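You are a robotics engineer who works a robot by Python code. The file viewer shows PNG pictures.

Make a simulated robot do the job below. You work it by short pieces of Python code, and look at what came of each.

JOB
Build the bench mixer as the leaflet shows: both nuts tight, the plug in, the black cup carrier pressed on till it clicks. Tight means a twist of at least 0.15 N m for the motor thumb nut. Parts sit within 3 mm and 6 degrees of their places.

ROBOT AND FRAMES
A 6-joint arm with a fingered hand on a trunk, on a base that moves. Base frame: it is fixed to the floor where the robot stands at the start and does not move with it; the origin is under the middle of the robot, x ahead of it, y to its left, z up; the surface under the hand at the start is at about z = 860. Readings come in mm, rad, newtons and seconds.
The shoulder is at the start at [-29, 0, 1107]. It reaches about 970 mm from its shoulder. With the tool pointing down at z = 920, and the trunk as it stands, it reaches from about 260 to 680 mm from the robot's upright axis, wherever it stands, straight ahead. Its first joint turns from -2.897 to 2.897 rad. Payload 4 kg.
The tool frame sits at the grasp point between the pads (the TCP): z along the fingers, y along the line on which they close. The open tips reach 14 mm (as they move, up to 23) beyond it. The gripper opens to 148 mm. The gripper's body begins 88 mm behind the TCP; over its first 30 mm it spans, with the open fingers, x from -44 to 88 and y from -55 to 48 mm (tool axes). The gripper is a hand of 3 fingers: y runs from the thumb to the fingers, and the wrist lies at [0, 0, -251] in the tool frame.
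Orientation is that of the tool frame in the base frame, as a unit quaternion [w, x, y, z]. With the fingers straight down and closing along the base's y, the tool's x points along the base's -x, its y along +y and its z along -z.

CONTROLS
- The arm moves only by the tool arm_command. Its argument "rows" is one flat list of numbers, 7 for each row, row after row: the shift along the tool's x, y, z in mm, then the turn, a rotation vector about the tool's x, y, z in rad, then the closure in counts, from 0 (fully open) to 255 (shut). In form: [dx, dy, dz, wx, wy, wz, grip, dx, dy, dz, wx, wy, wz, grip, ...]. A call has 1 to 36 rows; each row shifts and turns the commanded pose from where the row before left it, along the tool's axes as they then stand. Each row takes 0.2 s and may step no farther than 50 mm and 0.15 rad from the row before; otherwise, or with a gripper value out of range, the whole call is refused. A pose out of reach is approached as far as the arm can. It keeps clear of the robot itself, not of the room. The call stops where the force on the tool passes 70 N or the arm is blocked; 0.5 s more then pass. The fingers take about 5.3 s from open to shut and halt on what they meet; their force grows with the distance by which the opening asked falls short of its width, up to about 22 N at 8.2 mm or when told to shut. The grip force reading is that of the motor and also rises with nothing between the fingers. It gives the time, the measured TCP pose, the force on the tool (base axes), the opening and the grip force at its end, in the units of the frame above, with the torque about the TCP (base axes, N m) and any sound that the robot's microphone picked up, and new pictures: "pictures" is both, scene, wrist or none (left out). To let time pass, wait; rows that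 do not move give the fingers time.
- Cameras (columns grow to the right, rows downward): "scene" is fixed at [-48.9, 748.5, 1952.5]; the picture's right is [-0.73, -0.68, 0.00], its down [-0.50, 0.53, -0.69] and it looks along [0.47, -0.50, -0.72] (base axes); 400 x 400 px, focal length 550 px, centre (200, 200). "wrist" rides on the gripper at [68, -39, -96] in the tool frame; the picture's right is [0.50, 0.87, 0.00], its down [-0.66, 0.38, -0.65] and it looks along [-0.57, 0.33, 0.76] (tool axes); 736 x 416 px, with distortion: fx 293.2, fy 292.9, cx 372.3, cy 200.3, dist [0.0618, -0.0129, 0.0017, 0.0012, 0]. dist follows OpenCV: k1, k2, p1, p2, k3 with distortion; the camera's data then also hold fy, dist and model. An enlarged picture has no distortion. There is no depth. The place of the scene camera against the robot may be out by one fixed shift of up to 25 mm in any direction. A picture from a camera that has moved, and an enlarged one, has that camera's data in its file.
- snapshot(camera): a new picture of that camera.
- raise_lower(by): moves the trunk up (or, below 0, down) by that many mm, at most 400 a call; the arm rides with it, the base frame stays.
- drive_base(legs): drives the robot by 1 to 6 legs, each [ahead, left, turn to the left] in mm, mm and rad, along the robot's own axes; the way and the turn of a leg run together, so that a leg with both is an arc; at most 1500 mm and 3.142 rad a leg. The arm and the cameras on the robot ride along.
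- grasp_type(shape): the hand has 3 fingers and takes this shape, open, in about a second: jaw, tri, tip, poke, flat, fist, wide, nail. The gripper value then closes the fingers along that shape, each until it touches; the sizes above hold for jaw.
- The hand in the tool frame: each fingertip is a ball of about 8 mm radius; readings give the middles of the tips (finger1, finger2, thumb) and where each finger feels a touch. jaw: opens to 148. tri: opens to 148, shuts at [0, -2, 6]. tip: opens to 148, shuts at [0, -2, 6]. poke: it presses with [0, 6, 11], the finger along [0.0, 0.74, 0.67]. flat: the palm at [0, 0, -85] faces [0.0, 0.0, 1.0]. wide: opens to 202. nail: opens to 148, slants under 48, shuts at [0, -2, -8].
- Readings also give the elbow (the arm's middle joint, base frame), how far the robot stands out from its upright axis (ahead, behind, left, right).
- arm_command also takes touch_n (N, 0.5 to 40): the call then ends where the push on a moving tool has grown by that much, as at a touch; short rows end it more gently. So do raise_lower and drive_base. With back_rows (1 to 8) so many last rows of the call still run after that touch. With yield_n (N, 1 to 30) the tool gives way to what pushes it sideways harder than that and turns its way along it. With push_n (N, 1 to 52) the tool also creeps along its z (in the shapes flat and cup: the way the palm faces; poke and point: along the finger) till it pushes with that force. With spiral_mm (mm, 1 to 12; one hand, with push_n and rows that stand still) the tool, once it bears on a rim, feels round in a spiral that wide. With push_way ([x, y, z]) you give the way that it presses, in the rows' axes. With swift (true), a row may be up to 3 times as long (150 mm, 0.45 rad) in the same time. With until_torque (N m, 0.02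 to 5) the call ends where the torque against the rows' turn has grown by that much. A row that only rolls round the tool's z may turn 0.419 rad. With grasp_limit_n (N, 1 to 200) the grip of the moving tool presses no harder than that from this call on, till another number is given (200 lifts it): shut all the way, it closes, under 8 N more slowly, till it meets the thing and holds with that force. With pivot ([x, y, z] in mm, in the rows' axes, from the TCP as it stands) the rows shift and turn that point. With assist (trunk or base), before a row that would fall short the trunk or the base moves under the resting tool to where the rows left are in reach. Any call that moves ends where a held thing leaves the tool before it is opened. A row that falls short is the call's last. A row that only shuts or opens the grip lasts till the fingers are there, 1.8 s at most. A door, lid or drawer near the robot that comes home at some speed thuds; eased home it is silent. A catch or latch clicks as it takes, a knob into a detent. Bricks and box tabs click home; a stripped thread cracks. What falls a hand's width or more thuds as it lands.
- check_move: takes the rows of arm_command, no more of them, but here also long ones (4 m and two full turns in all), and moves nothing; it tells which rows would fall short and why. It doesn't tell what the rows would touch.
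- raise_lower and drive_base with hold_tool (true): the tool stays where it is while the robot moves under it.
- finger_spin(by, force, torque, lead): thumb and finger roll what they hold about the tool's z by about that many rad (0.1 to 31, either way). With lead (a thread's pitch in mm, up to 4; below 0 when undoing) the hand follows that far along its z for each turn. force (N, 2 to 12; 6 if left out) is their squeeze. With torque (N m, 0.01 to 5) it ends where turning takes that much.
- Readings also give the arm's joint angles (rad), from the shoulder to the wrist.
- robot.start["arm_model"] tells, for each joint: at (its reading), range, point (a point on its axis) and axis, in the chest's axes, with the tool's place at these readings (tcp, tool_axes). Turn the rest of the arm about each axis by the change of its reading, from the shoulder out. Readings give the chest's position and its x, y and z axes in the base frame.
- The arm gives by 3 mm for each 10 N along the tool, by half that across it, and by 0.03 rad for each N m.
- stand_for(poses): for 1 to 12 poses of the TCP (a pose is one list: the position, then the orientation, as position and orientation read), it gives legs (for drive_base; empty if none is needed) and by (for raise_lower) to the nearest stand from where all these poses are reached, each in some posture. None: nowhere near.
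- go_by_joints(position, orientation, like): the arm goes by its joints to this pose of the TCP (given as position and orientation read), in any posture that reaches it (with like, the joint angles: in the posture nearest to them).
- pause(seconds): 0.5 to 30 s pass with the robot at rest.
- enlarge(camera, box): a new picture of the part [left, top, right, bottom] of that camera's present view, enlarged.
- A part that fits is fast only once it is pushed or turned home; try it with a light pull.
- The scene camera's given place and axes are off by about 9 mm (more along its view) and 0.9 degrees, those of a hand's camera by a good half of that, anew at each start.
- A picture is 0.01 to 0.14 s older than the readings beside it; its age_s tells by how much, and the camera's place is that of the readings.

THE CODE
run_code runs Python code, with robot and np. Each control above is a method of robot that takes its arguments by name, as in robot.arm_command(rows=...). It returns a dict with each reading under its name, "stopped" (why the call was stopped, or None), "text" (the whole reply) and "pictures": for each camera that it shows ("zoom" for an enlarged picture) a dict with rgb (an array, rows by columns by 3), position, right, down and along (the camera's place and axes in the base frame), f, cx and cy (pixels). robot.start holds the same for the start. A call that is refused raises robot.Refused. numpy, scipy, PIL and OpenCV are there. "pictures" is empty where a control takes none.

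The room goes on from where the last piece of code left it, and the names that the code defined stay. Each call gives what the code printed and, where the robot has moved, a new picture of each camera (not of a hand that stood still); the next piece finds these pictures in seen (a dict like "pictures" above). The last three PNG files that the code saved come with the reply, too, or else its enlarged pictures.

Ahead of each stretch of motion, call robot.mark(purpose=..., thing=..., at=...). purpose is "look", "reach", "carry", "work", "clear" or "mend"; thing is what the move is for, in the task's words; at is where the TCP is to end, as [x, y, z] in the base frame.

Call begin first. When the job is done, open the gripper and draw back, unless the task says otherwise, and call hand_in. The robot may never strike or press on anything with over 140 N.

Request:
begin()

```text
The code runs in /workdir/runs/start0.
time_s: 0.0
position: [330.6, -104.8, 1178.5]
orientation: [0.0, 0.0, 1.0, -0.001]
wrist_force: [-0.4, -0.4, 0.1]
torque: [-0.01, -0.06, 0.0]
gripper_width: 148.0
grasp_force: 0.1
shape: jaw
fingertips: [[70.9, 41.0, 6.2], [-70.9, 41.3, 6.2], [-0.6, -82.4, 6.3]]
joint angles: [0.333, -0.164, 0.0, 1.854, 0.051, 1.311, -1.913]
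elbow: [4.4, 9.0, 1482.0]
trunk travel left (down, up): [-258.0, 59.0]
robot x, y, heading: [-2.4, -0.3, 0.001]
stands out: [412.0, 289.0, 349.0, 260.0]
chest position: [-59.9, 0.6, 1112.2]
chest axes: [[0.9889, 0.0, -0.1483], [0.0, 1.0, 0.0], [0.1483, 0.0, 0.9889]]
at 0 s; pictures: scene, wrist
```

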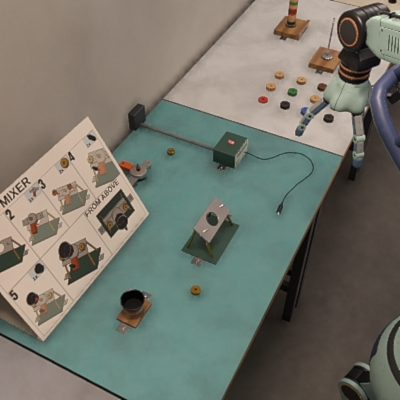

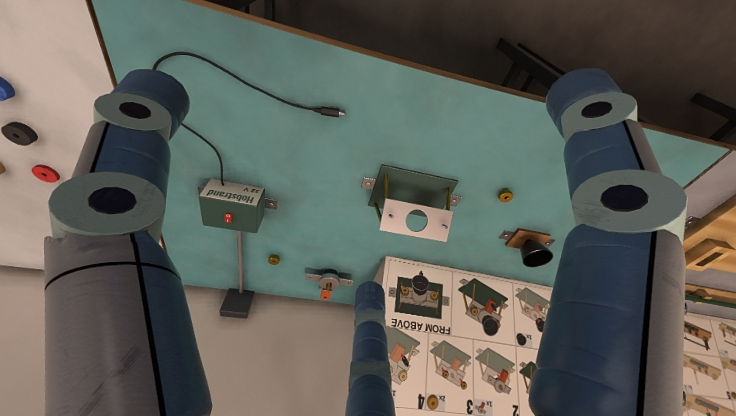

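```python
print(robot.start.keys())
for k,v in robot.start.items():
    if k not in('pictures','text'): print(k,v)
for k,v in robot.start['pictures'].items():
    print(k,{a:b for a,b in v.items() if a!='rgb'})
from PIL import Image
import cv2
def enl(cam,box,name):
    r=robot.enlarge(camera=cam,box=box)
    p=r['pictures']['zoom']
    Image.fromarray(p['rgb']).save(name)
    return p
p=enl('scene',[0,110,160,350],'a.png'); print({a:b for a,b in p.items() if a!='rgb'},p['rgb'].shape)
p=enl('wrist',[370,245,570,416],'b.png'); print({a:b for a,b in p.items() if a!='rgb'},p['rgb'].shape)
```

```text
dict_keys(['stopped', 'text', 'time_s', 'position', 'orientation', 'wrist_force', 'torque', 'gripper_width', 'grasp_force', 'shape', 'fingertips', 'joint angles', 'elbow', 'trunk travel left (down, up)', 'robot x, y, heading', 'stands out', 'chest position', 'chest axes', 'pictures', 'arm_model'])
stopped None
time_s 0.0
position [330.6, -104.8, 1178.5]
orientation [0.0, 0.0, 1.0, -0.001]
wrist_force [-0.4, -0.4, 0.1]
torque [-0.01, -0.06, 0.0]
gripper_width 148.0
grasp_force 0.1
shape jaw
fingertips [[70.9, 41.0, 6.2], [-70.9, 41.3, 6.2], [-0.6, -82.4, 6.3]]
joint angles [0.333, -0.164, 0.0, 1.854, 0.051, 1.311, -1.913]
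elbow [4.4, 9.0, 1482.0]
trunk travel left (down, up) [-258.0, 59.0]
robot x, y, heading [-2.4, -0.3, 0.001]
stands out [412.0, 289.0, 349.0, 260.0]
chest position [-59.9, 0.6, 1112.2]
chest axes [[0.9889, 0.0, -0.1483], [0.0, 1.0, 0.0], [0.1483, 0.0, 0.9889]]
arm_model {'at': [0.33283, -0.16441, 0.0, 1.85389, 0.05009, 1.31127, -1.91306], 'range': [[-2.86234, 2.86234], [-1.46608, 2.05949], [0.0, 0.0], [0.03491, 2.56563], [-2.86234, 2.86234], [-2.00713, 2.00713], [-3.00197, 3.00197]], 'point': [[30.0, 0.0, -167.5], [30.0, 0.0, 0.0], [12.6, 6.0, 110.8], [7.5, 7.8, 375.6], [115.6, -29.6, 400.2], [336.1, -105.8, 372.4], [346.5, -105.8, 303.2]], 'axis': [[0.0, 0.0, -1.0], [0.3268, 0.9451, 0.0], [0.0, 0.0, 0.0], [0.3268, 0.9451, 0.0], [0.9384, -0.3245, -0.1184], [0.332, 0.942, 0.0498], [0.1485, -0.0001, -0.9889]], 'slides': [False, False, False, False, False, False, False], 'tcp': [373.3, -105.9, 124.5], 'tool_axes': [[-0.9889, 0.0, -0.1485], [0.0001, 1.0, -0.0001], [0.1485, -0.0001, -0.9889]]}
scene {'position': array([ -48.9,  748.5, 1952.5]), 'right': array([-0.7286, -0.6849,  0.    ]), 'down': array([-0.4957,  0.5273, -0.6901]), 'along': array([ 0.4727, -0.5028, -0.7237]), 'f': 549.5, 'cx': 200.0, 'cy': 200.0, 'age_s': 0.112}
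wrist {'position': array([ 261. , -145.4, 1275.5]), 'right': array([-4.992e-01,  8.665e-01,  8.000e-04]), 'down': array([0.6562, 0.3774, 0.6535]), 'along': array([ 0.5659,  0.3267, -0.7569]), 'f': 293.2, 'cx': 372.3, 'cy': 200.3, 'fy': 292.9, 'dist': array([ 0.0618, -0.0129,  0.0017,  0.0012,  0.    ]), 'model': 'radial', 'age_s': 0.035}
{'position': array([ -48.9,  748.5, 1952.5]), 'right': array([-0.7286, -0.6849,  0.    ]), 'down': array([-0.4957,  0.5273, -0.6901]), 'along': array([ 0.4727, -0.5028, -0.7237]), 'f': 915.8, 'cx': 333.3, 'cy': 150.0, 'age_s': 0.112} (400, 400, 3)
{'position': array([ 261. , -145.4, 1275.5]), 'right': array([-4.992e-01,  8.665e-01,  8.000e-04]), 'down': array([0.6562, 0.3774, 0.6535]), 'along': array([ 0.5659,  0.3267, -0.7569]), 'f': 735.0, 'cx': 130.0, 'cy': -108.6, 'age_s': 0.035} (416, 736, 3)
at 0 s; pictures: a.png, b.png
```

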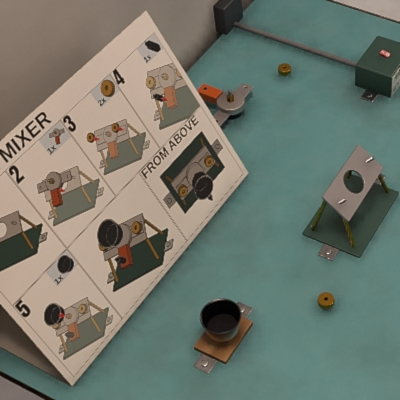

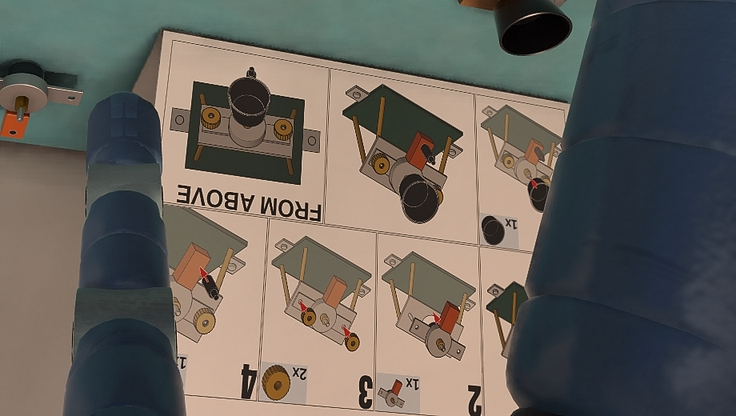

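```python
def enl(cam,box,name=None,rot=False,scale=1):
    r=robot.enlarge(camera=cam,box=box)
    p=r['pictures']['zoom']
    if name:
        im=Image.fromarray(p['rgb'])
        if rot: im=im.rotate(180)
        if scale!=1: im=im.resize((int(im.width*scale),int(im.height*scale)),Image.LANCZOS)
        im.save(name)
    return p
p=enl('wrist',[385,255,475,340],'a.png',True,1.6)
p=enl('wrist',[440,262,550,345],'b.png',True,1.6)
p=enl('wrist',[385,325,540,416],'c.png',True,1.6)
```

```text
at 0 s; pictures: a.png, b.png, c.png
```

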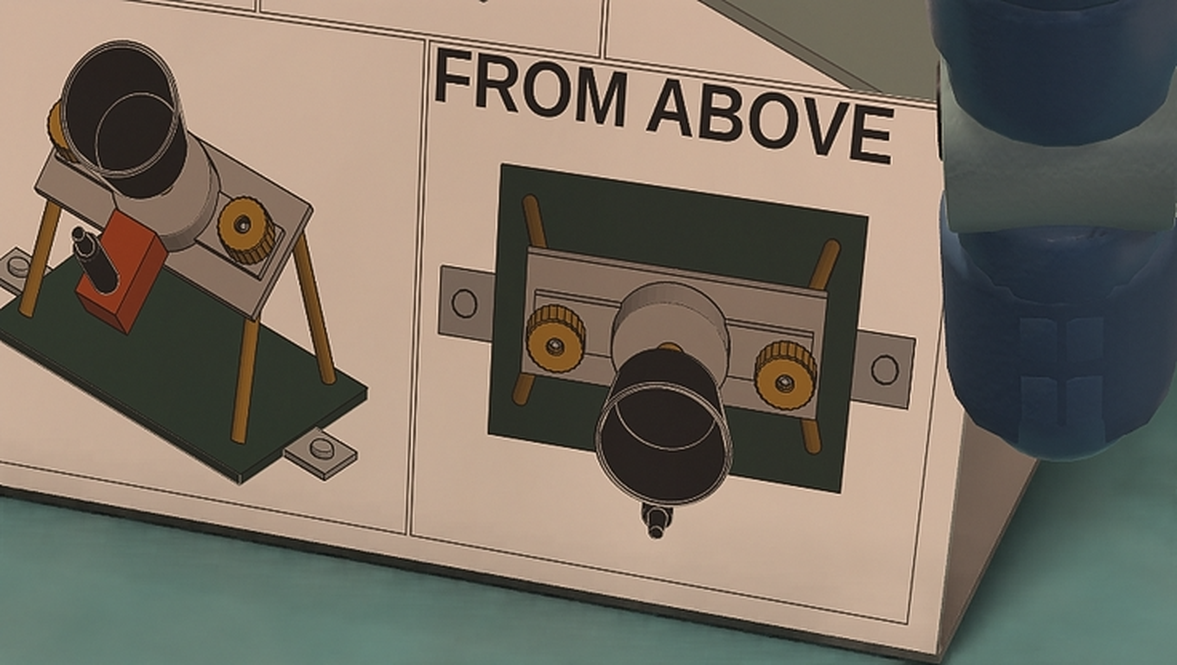

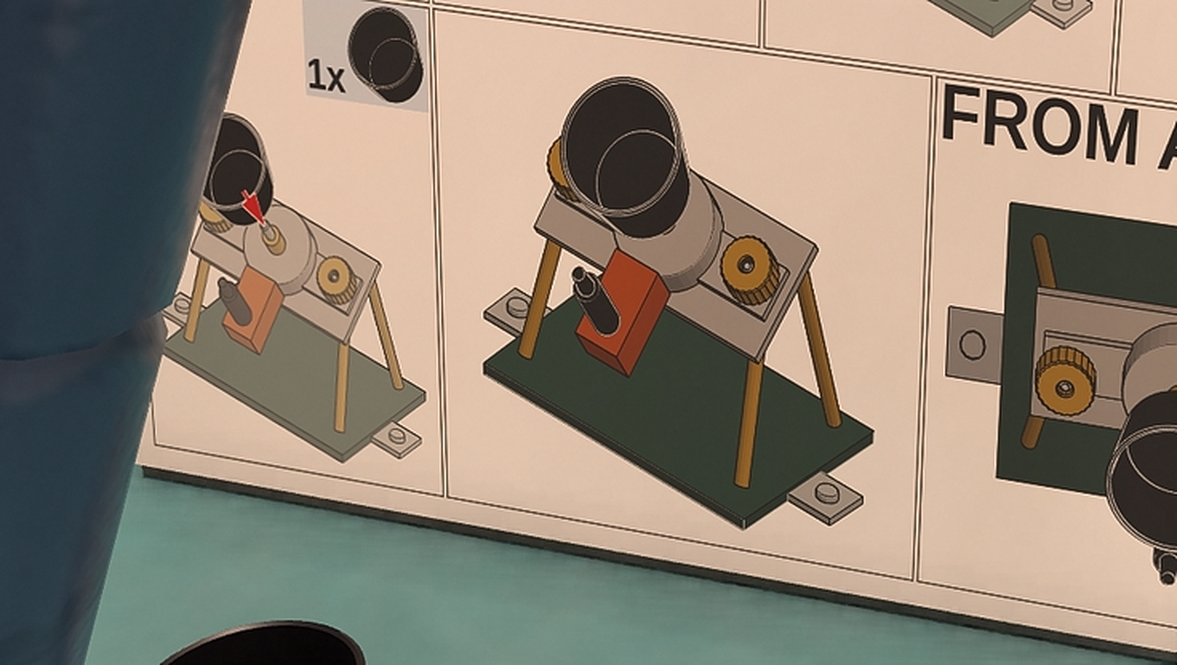

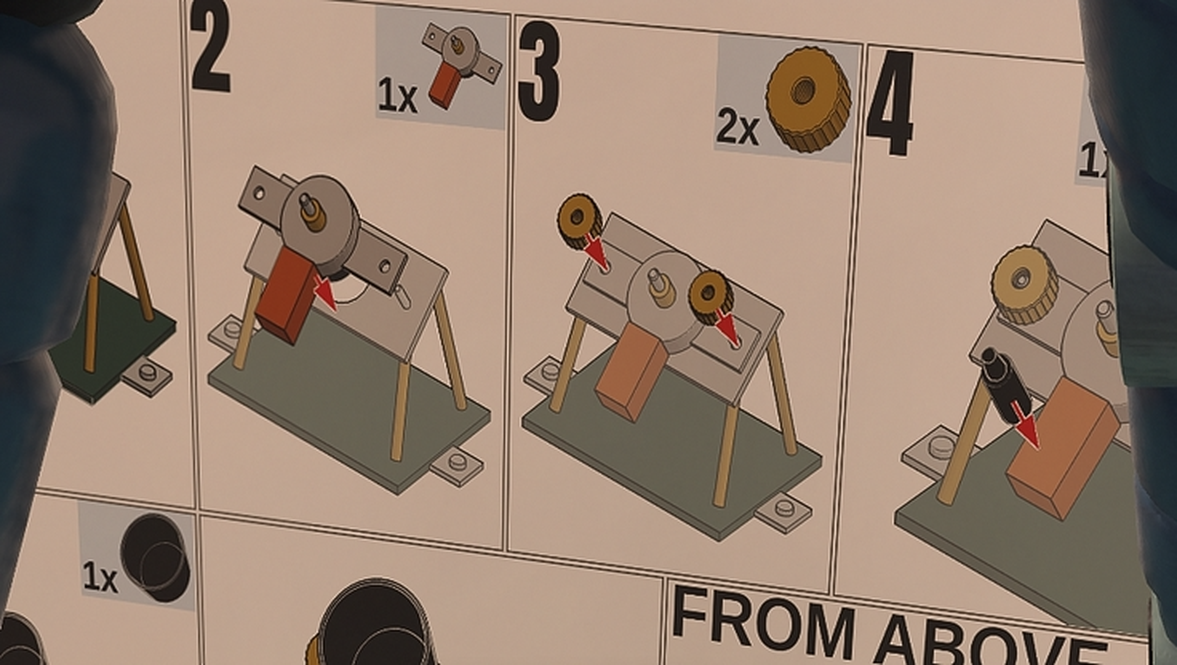

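```python
Z={}
Z['w_stand']=enl('wrist',[350,155,480,250],'a.png',False,1.6)
Z['w_motor']=enl('wrist',[260,245,370,310],'b.png',False,1.6)
Z['w_cup']=enl('wrist',[470,180,580,275],'c.png',False,1.6)
```

```text
at 0 s; pictures: a.png, b.png, c.png
```

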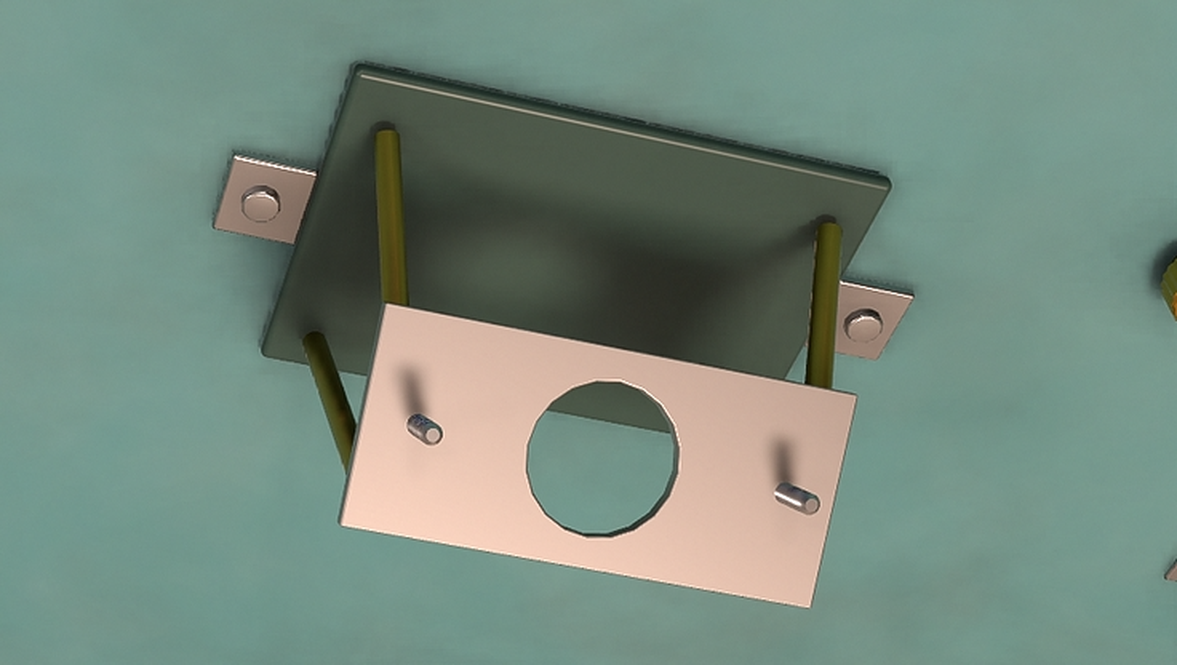

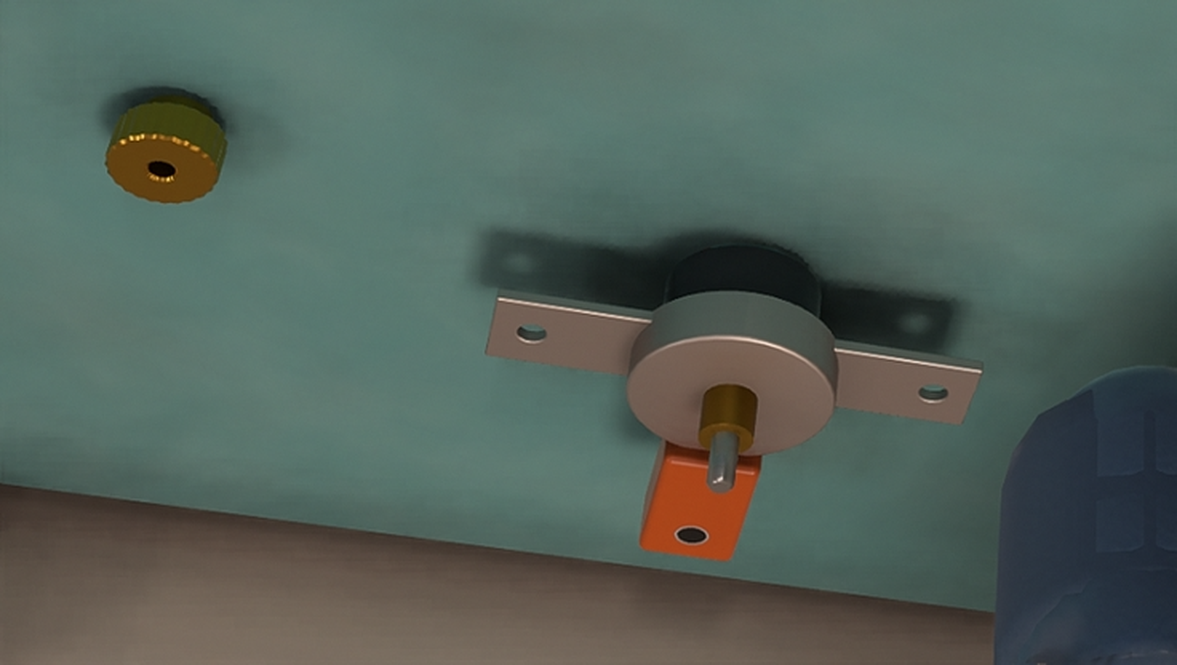

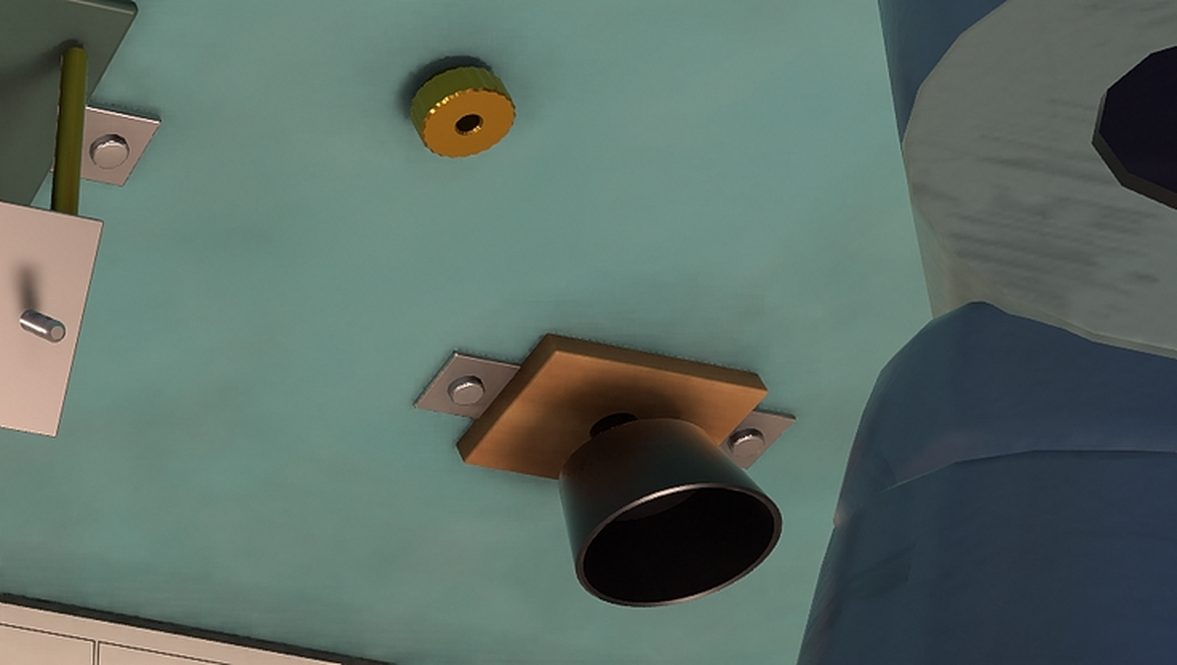

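```python
Z['s_stand']=enl('scene',[170,190,250,270],'a.png',False,2)
Z['s_motor']=enl('scene',[112,135,182,205],'b.png',False,2)
Z['s_cup']=enl('scene',[105,275,175,345],'c.png',False,2)
```

```text
at 0 s; pictures: a.png, b.png, c.png
```

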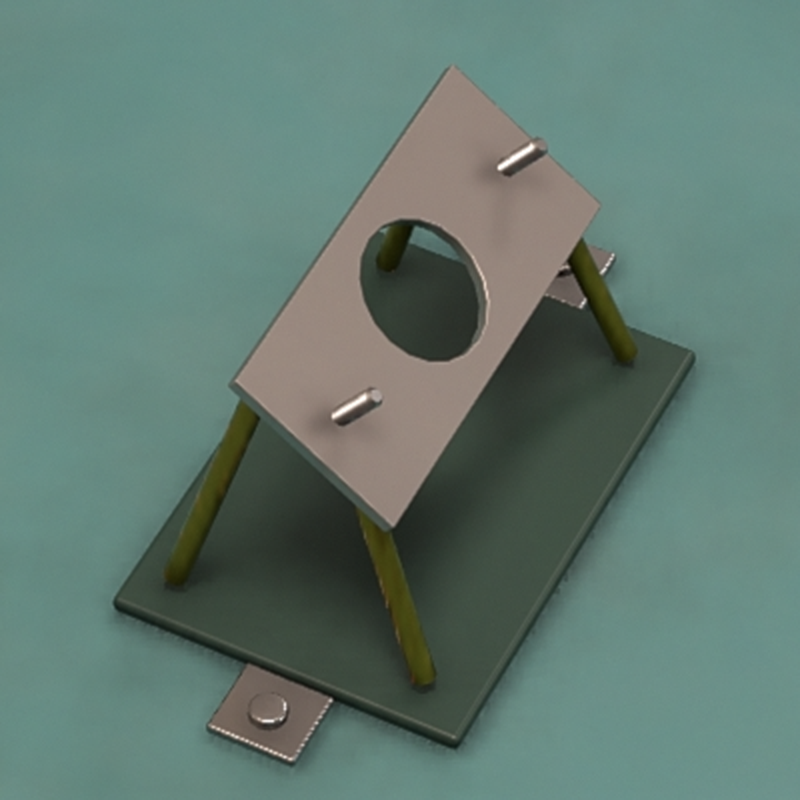

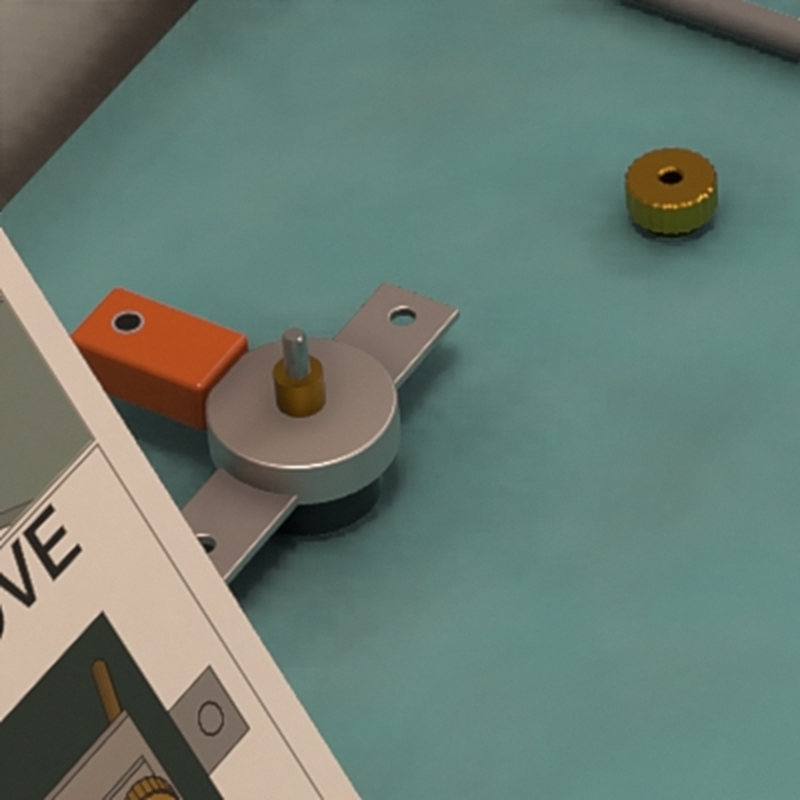

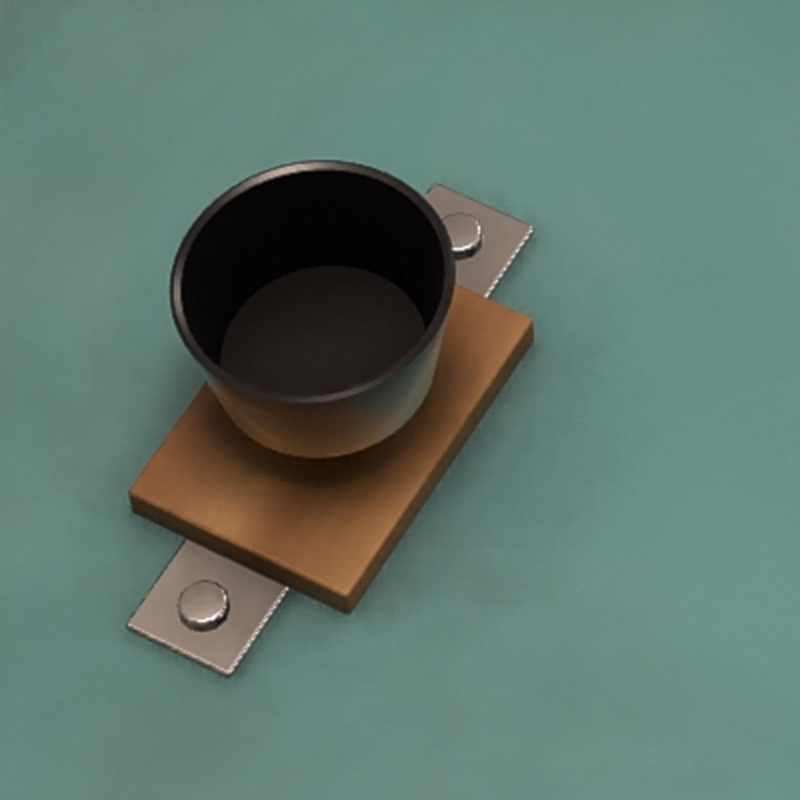

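```python
Z['w_plug']=enl('wrist',[270,80,360,135],'a.png',False,1.6)
Z['s_plug']=enl('scene',[250,165,320,235],'b.png',False,2)
Z['s_leaf']=enl('scene',[0,160,110,300],'c.png',False,2)
```

```text
at 0 s; pictures: a.png, b.png, c.png
```

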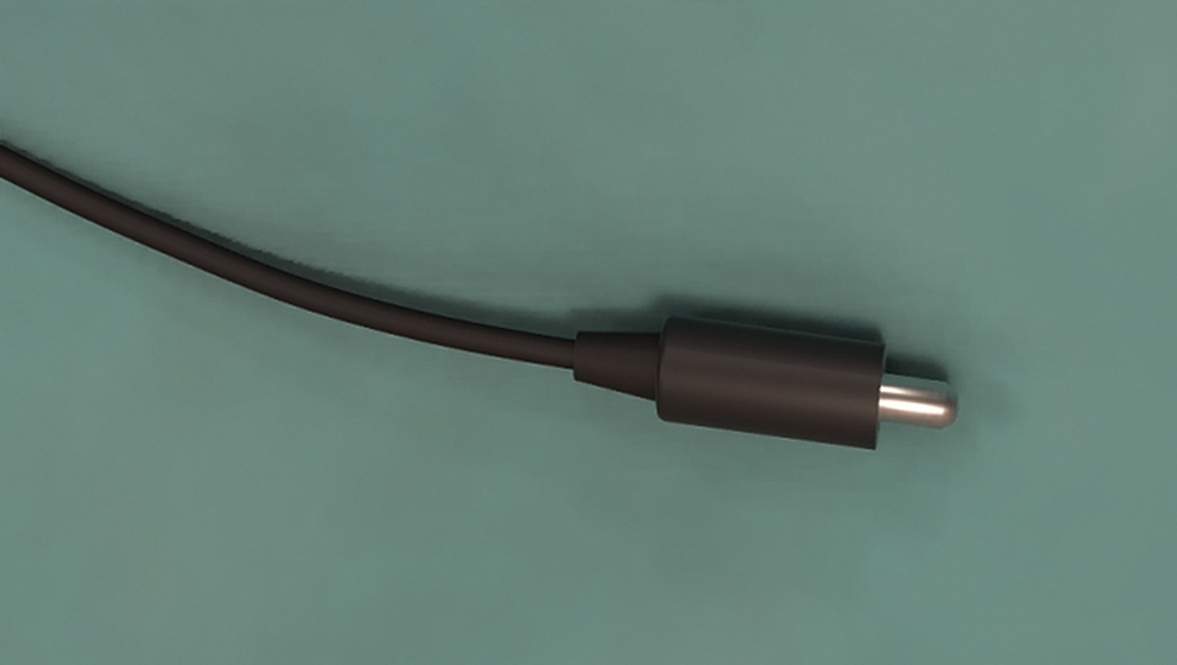

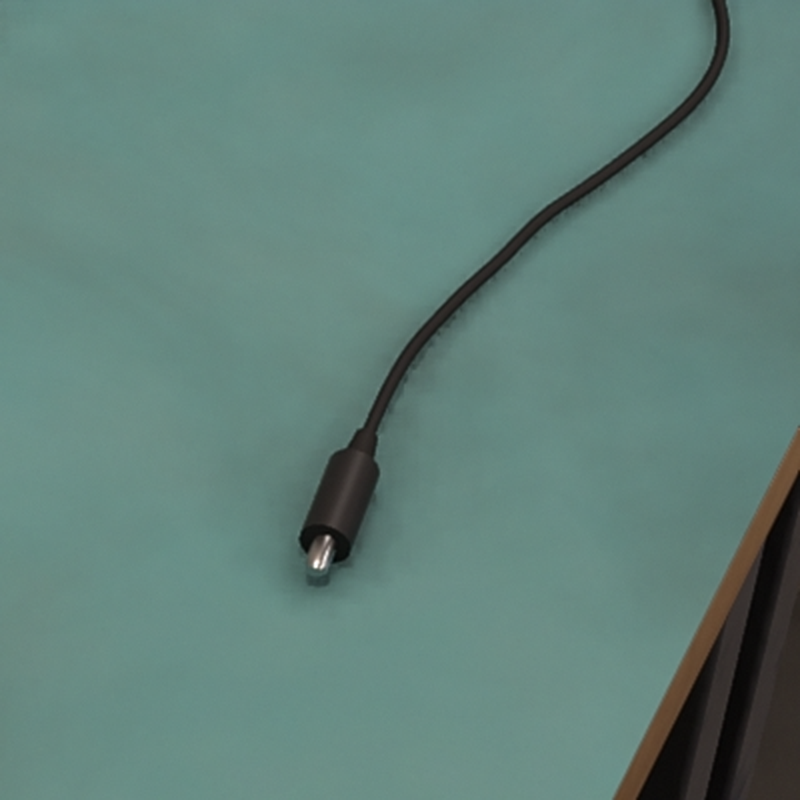

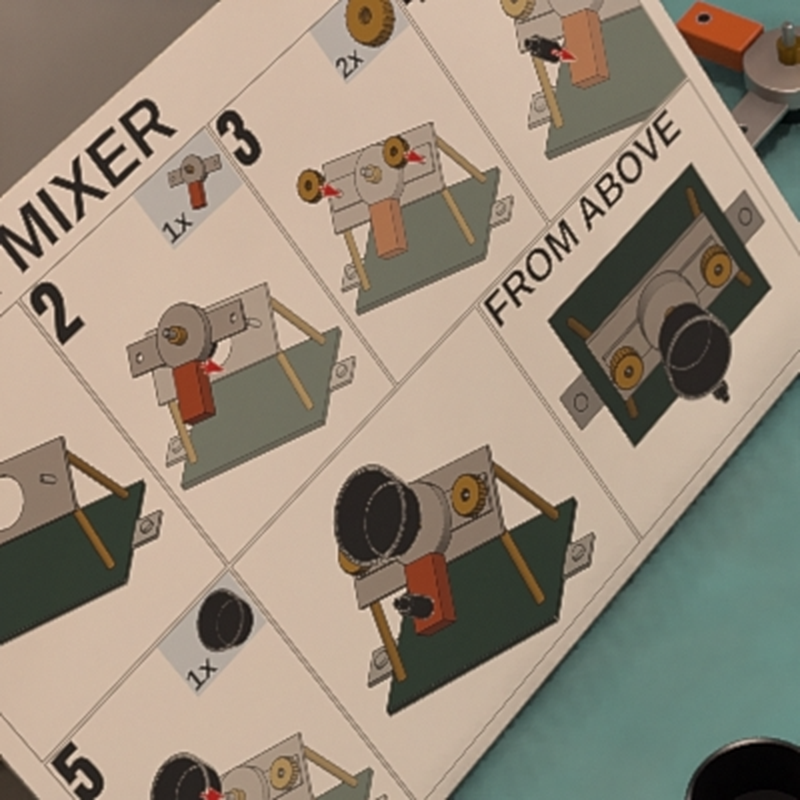

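```python
Z['w_box']=enl('wrist',[180,160,300,250],'a.png',False,1.6)
Z['s_box']=enl('scene',[195,115,265,185],'b.png',False,2)
Z['s_leaf']=enl('scene',[0,255,80,335],'c.png',False,2)
```

```text
at 0 s; pictures: a.png, b.png, c.png
```

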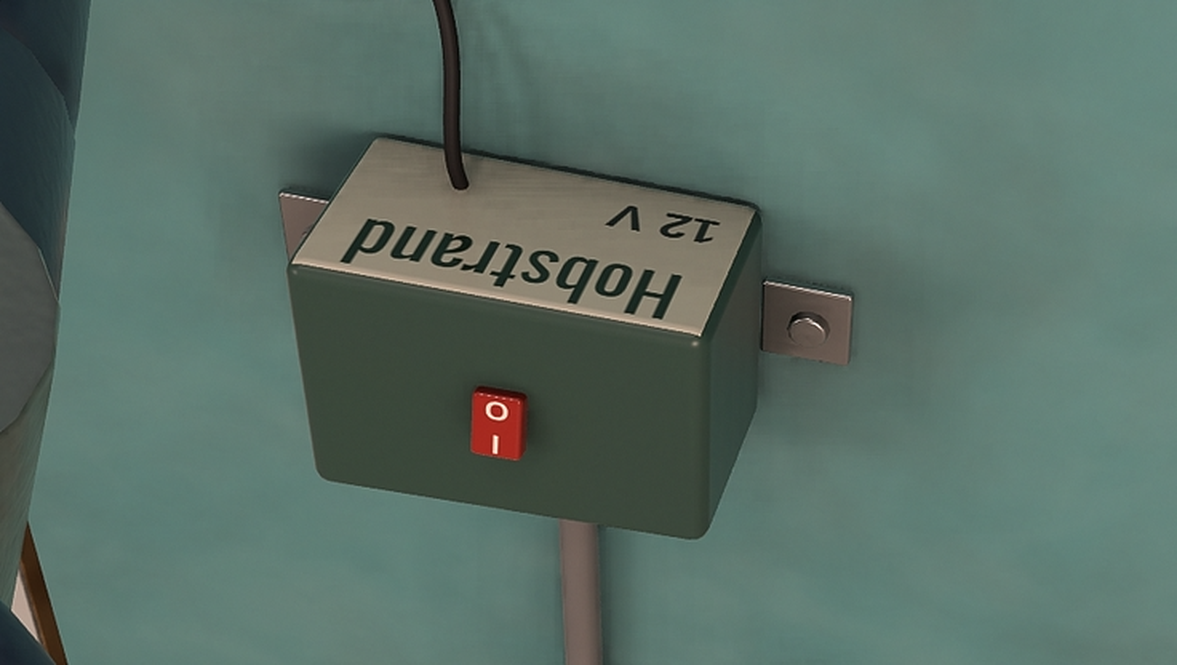

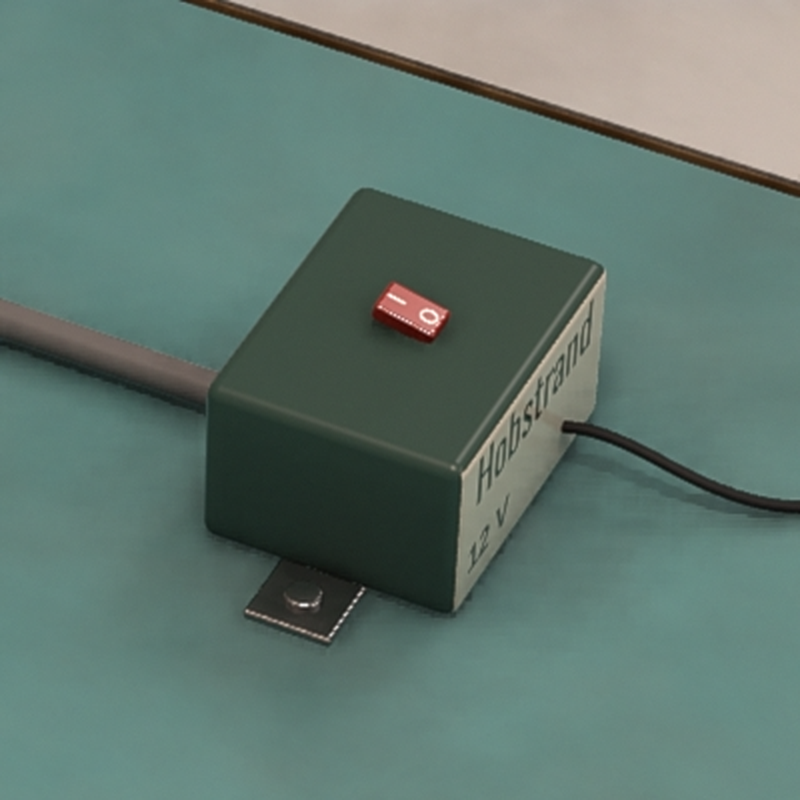

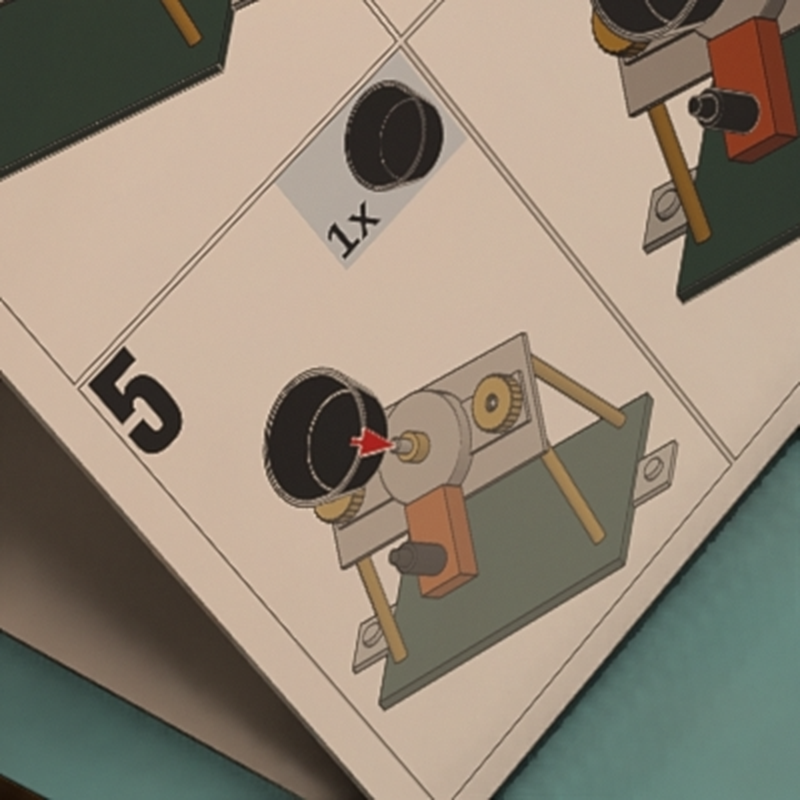

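```python
from scipy.spatial.transform import Rotation as Rot
from scipy.optimize import least_squares
np.set_printoptions(precision=2,suppress=True,linewidth=150)
def ray(p,u,v,s=1):
    u=u/s; v=v/s
    d=np.array(p['right'])*(u-p['cx'])/p['f']+np.array(p['down'])*(v-p['cy'])/p.get('fy',p['f'])+np.array(p['along'])
    return np.array(p['position'],float),d/np.linalg.norm(d)
def tri(rs):
    A=np.zeros((3,3));b=np.zeros(3)
    for o,d in rs:
        M=np.eye(3)-np.outer(d,d);A+=M;b+=M@o
    x=np.linalg.solve(A,b)
    return x,[float(np.linalg.norm(np.cross(x-o,d))) for o,d in rs]
def onz(r,z):
    o,d=r; return o+d*(z-o[2])/d[2]
C={
'pl_lo_m':('w_stand',386,304,'s_stand',601,205),
'pl_lo_p':('w_stand',857,395,'s_stand',392,526),
'pl_hi_p':('w_stand',811,607,'s_stand',234,381),
'pl_hi_m':('w_stand',340,524,'s_stand',453,65),
'tip_m':('w_stand',433,435,'s_stand',541,146),
'tip_p':('w_stand',811,505,'s_stand',375,396),
'sb_m':('w_stand',416,424,'s_stand',504,168),
'sb_p':('w_stand',784,493,'s_stand',338,417),
'screw_p':('w_stand',864,328,'s_stand',268,708),
'tab1':('w_stand',914,294,'s_stand',294,762),
'tab2':('w_stand',878,359,'s_stand',208,728),
'nut1':('w_motor',162,169,'s_motor',671,176),
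'hole_m':('w_motor',531,332,'s_motor',402,315),
'hole_p':('w_motor',933,393,'s_motor',202,543),
'shaft':('w_motor',720,484,'s_motor',294,334),
'sock':('w_motor',691,535,'s_motor',128,322),
'ear1':('w_motor',498,295,'s_motor',459,311),
'ear2':('w_motor',486,353,'s_motor',385,283),
'cupscrew_m':('w_cup',465,391,'s_cup',459,232),
'cupscrew_p':('w_cup',746,443,'s_cup',203,602),
'cuptop':('w_cup',679,545,'s_cup',313,281),
'plugtip':('w_plug',958,408,'s_plug',318,573),
'plugend':('w_plug',576,356,'s_plug',367,432),
'boxscrew':('w_box',807,331,'s_box',303,594),
'boxO':('w_box',497,411,'s_box',430,317),
}
P={}
for k,(a,u,v,b,u2,v2) in C.items():
    P[k],e=tri([ray(Z[a],u,v,1.6),ray(Z[b],u2,v2,2)])
    print(k,P[k],round(e[0],1))
```

```text
pl_lo_m [521.26  21.   932.02] 14.0
pl_lo_p [490.16 131.34 931.42] 13.6
pl_hi_p [531.06 143.66 960.49] 14.0
pl_hi_m [562.91  32.58 960.18] 14.3
tip_m [529.21  36.58 959.2 ] 14.2
tip_p [504.72 122.67 959.02] 13.7
sb_m [538.79  38.9  945.93] 14.3
sb_p [514.02 125.36 946.11] 13.8
screw_p [503.78 160.18 876.94] 13.1
tab1 [489.63 165.82 874.16] 12.9
tab2 [512.07 172.94 873.79] 12.9
nut1 [839.03 -74.47 877.27] 13.6
hole_m [843.31  14.31 885.78] 13.5
hole_p [817.37 102.69 887.46] 13.5
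shaft [830.42  58.79 917.36] 13.5
sock [879.25  71.61 899.84] 13.0
ear1 [834.76   2.97 885.05] 13.5
ear2 [856.02   8.66 885.3 ] 13.2
cupscrew_m [524.99 312.48 872.9 ] 12.5
cupscrew_p [499.84 403.34 871.71] 12.0
cuptop [511.66 358.62 919.83] 12.5
plugtip [447.17 -87.76 886.5 ] 13.3
plugend [ 464.27 -128.94  887.36] 14.4
boxscrew [ 685.57 -129.7   870.86] 14.6
boxO [ 699.09 -188.05  917.07] 14.2
at 0 s; pictures: none, as the robot has not moved
```

```python
def fitshift(x):
    res=[]
    for k,(a,u,v,b,u2,v2) in C.items():
        o,d=ray(Z[b],u2,v2,2)
        r2=(o+x[:3],Rot.from_rotvec(x[3:6]).apply(d))
        r1=ray(Z[a],u,v,1.6)
        X,e=tri([r1,r2]); P[k]=X
        n=np.cross(r1[1],r2[1]);n/=np.linalg.norm(n)
        res.append((r1[0]-r2[0])@n/0.4)
        if k in('screw_p','cupscrew_m','cupscrew_p','boxscrew'): res.append((X[2]-865)/1)
    return np.r_[res,x[:3]/20,x[3:6]/0.015]
s=least_squares(fitshift,np.zeros(6),x_scale=[10,10,10,.01,.01,.01]);fitshift(s.x);print(s.x[:3],s.x[3:]*57.3,s.cost)
SC=s.x
for k in P: print(k,P[k])
def sray(p,u,v,s=1):
    o,d=ray(p,u,v,s); return o+SC[:3],Rot.from_rotvec(SC[3:6]).apply(d)
S0=robot.start['pictures']['scene'];W0=robot.start['pictures']['wrist']
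for n,(u,v) in dict(leafR=(148,214),leafL=(44,341),edge1=(343,156),edge2=(222,399),back=(163,99),nut2=(196,292)).items():
    print(n,onz(sray(S0,u,v),860))
Image.fromarray(S0['rgb']).resize((1200,1200),Image.LANCZOS).save('a.png')
Image.fromarray(W0['rgb']).resize((1472,832),Image.LANCZOS).save('b.png')
```

```text
[-17.43   2.45 -26.5 ] [ 0.11 -0.3  -0.44] 10.683473004095175
pl_lo_m [511.93  23.97 920.85]
pl_lo_p [481.1  135.29 920.5 ]
pl_hi_p [521.02 146.62 951.12]
pl_hi_m [551.92  34.97 951.24]
tip_m [519.19  39.42 949.07]
tip_p [495.15 126.16 948.83]
sb_m [528.77  41.66 935.88]
sb_p [504.46 128.74 935.99]
screw_p [495.01 164.13 865.97]
tab1 [481.   170.06 862.88]
tab2 [503.19 176.76 863.17]
nut1 [818.27 -71.65 876.4 ]
hole_m [824.39  15.46 883.5 ]
hole_p [800.88 102.85 883.7 ]
shaft [812.12  59.21 914.3 ]
sock [860.04  71.72 897.43]
ear1 [815.9    4.32 882.77]
ear2 [836.53   9.87 883.35]
cupscrew_m [515.65 315.85 864.2 ]
cupscrew_p [490.53 406.78 863.71]
cuptop [502.01 361.8  911.71]
plugtip [441.01 -86.24 867.05]
plugend [ 458.4  -128.58  867.55]
boxscrew [ 670.37 -126.41  866.11]
boxO [ 679.42 -182.5   915.8 ]
leafR [697.39 135.02 860.  ]
leafL [593.31 542.6  860.  ]
edge1 [ 445.41 -404.8   860.  ]
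edge2 [225.76 379.08 860.  ]
back [1030.24 -247.73  860.  ]
nut2 [437.83 228.19 860.  ]
at 0 s; pictures: a.png, b.png
```

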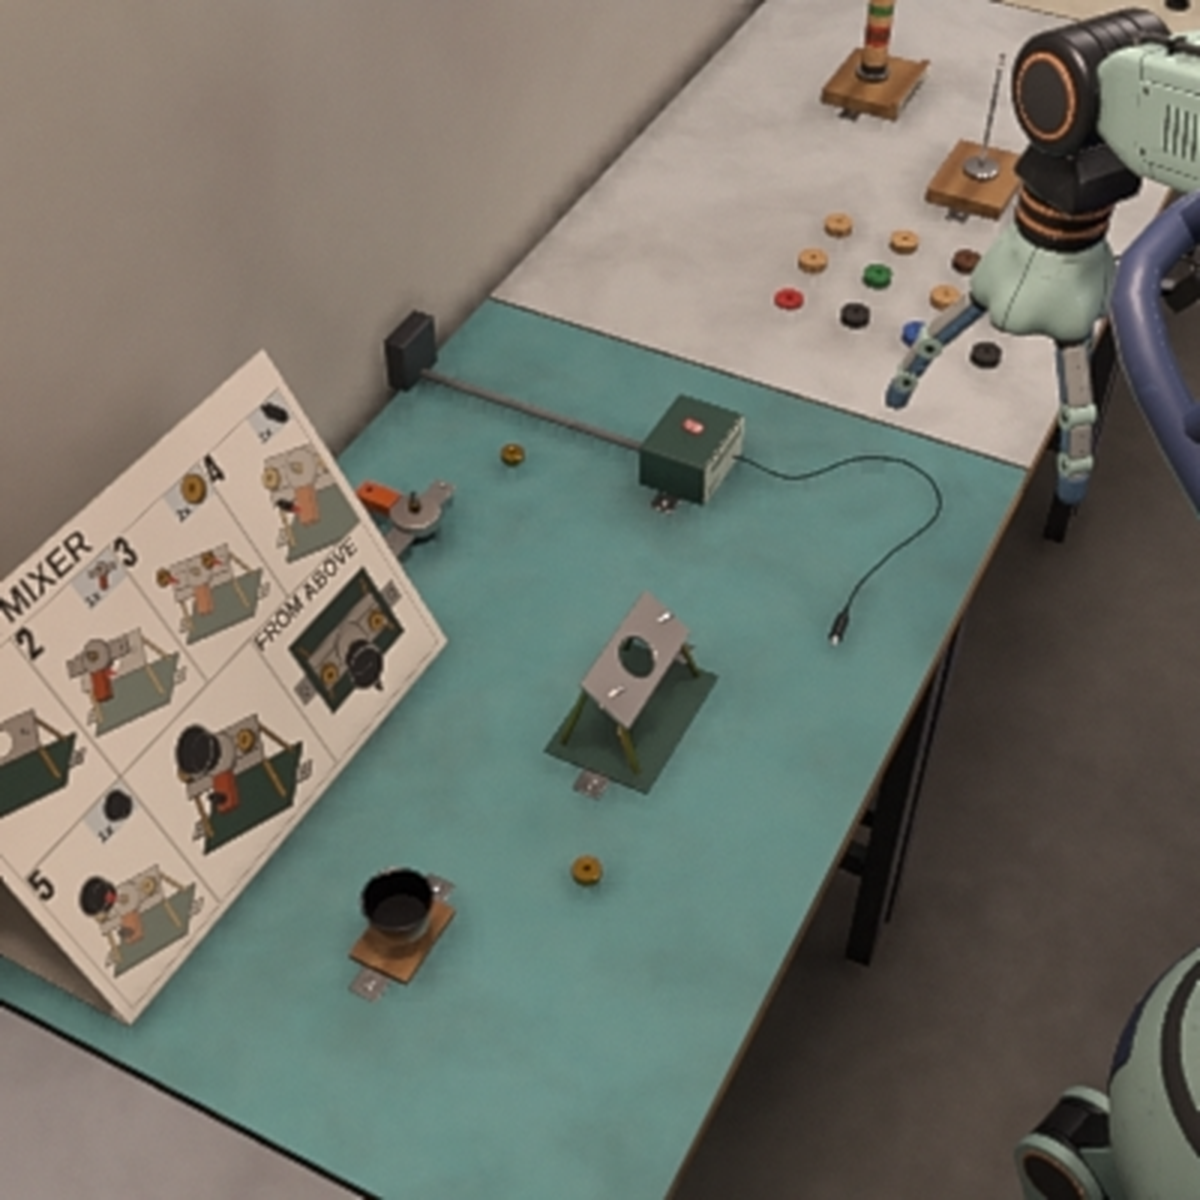

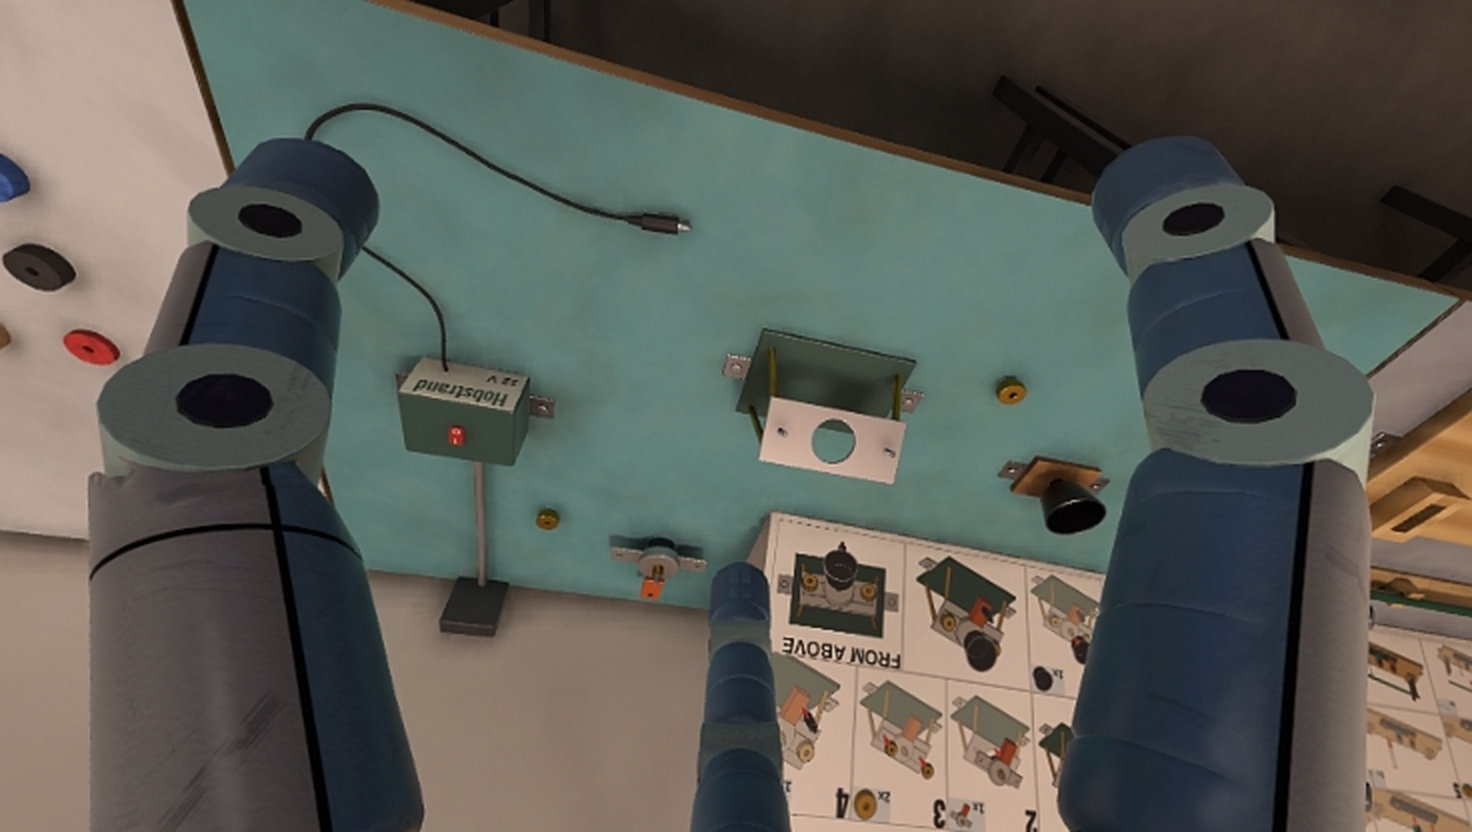

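```python
def unit(v): v=np.array(v,float); return v/np.linalg.norm(v)
U=unit((P['pl_lo_p']-P['pl_lo_m']+P['pl_hi_p']-P['pl_hi_m'])*[1,1,0]); UP=np.array([0,0,1.]); A=np.cross(U,UP)
sl=unit(P['pl_hi_p']-P['pl_lo_p']+P['pl_hi_m']-P['pl_lo_m']); print(U,A,np.degrees(np.arctan2(A[1],A[0])),np.degrees(np.arcsin(sl[2])))
tilt=np.radians(35); N=-A*np.sin(tilt)+UP*np.cos(tilt); SL=np.cross(U,N)
def Rzy(z,y):
    z=unit(z); y=np.array(y,float); y=unit(y-z*(y@z)); return np.c_[np.cross(y,z),y,z]
def R2q(R): q=Rot.from_matrix(R).as_quat(); return [q[3],q[0],q[1],q[2]]
def q2R(q): return Rot.from_quat([q[1],q[2],q[3],q[0]]).as_matrix()
def Rz(a): return Rot.from_rotvec([0,0,np.radians(a)]).as_matrix()
def pose(p,R): return [float(x) for x in list(p)+R2q(R)]
PC=(P['sb_m']+P['sb_p'])/2
mot=np.array([812,59,897.])
for k in (0,120,-120):
    ps=[pose(mot,Rzy(-UP,A)@Rz(k)),pose(mot+[0,0,80],Rzy(-UP,A)@Rz(k)),pose(PC+N*18,Rzy(-N,-SL)@Rz(k)),pose(PC+N*80,Rzy(-N,-SL)@Rz(k)),pose([818,-72,875],Rzy(-UP,A))]
    r=robot.stand_for(poses=ps); print(k,r['text'])
    r=robot.stand_for(poses=ps[:2]); print(k,r['text'])
    r=robot.stand_for(poses=ps[2:4]); print(k,r['text'])
```

```text
[-0.27  0.96 -0.  ] [ 0.96  0.27 -0.  ] 15.47578882704652 36.33404542223639
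0 legs: [[300.0, -75.0, 0.0]]
by: -200.0
0 legs: [[300.0, 75.0, 0.0]]
by: -100.0
0 legs: []
by: 0.0
120 legs: [[300.0, -75.0, 0.0]]
by: -200.0
120 legs: [[300.0, 75.0, 0.0]]
by: -100.0
120 legs: []
by: 0.0
-120 legs: [[300.0, -75.0, 0.0]]
by: -200.0
-120 legs: [[300.0, 75.0, 0.0]]
by: -100.0
-120 legs: []
by: 0.0
at 0 s; pictures: scene, wrist
```

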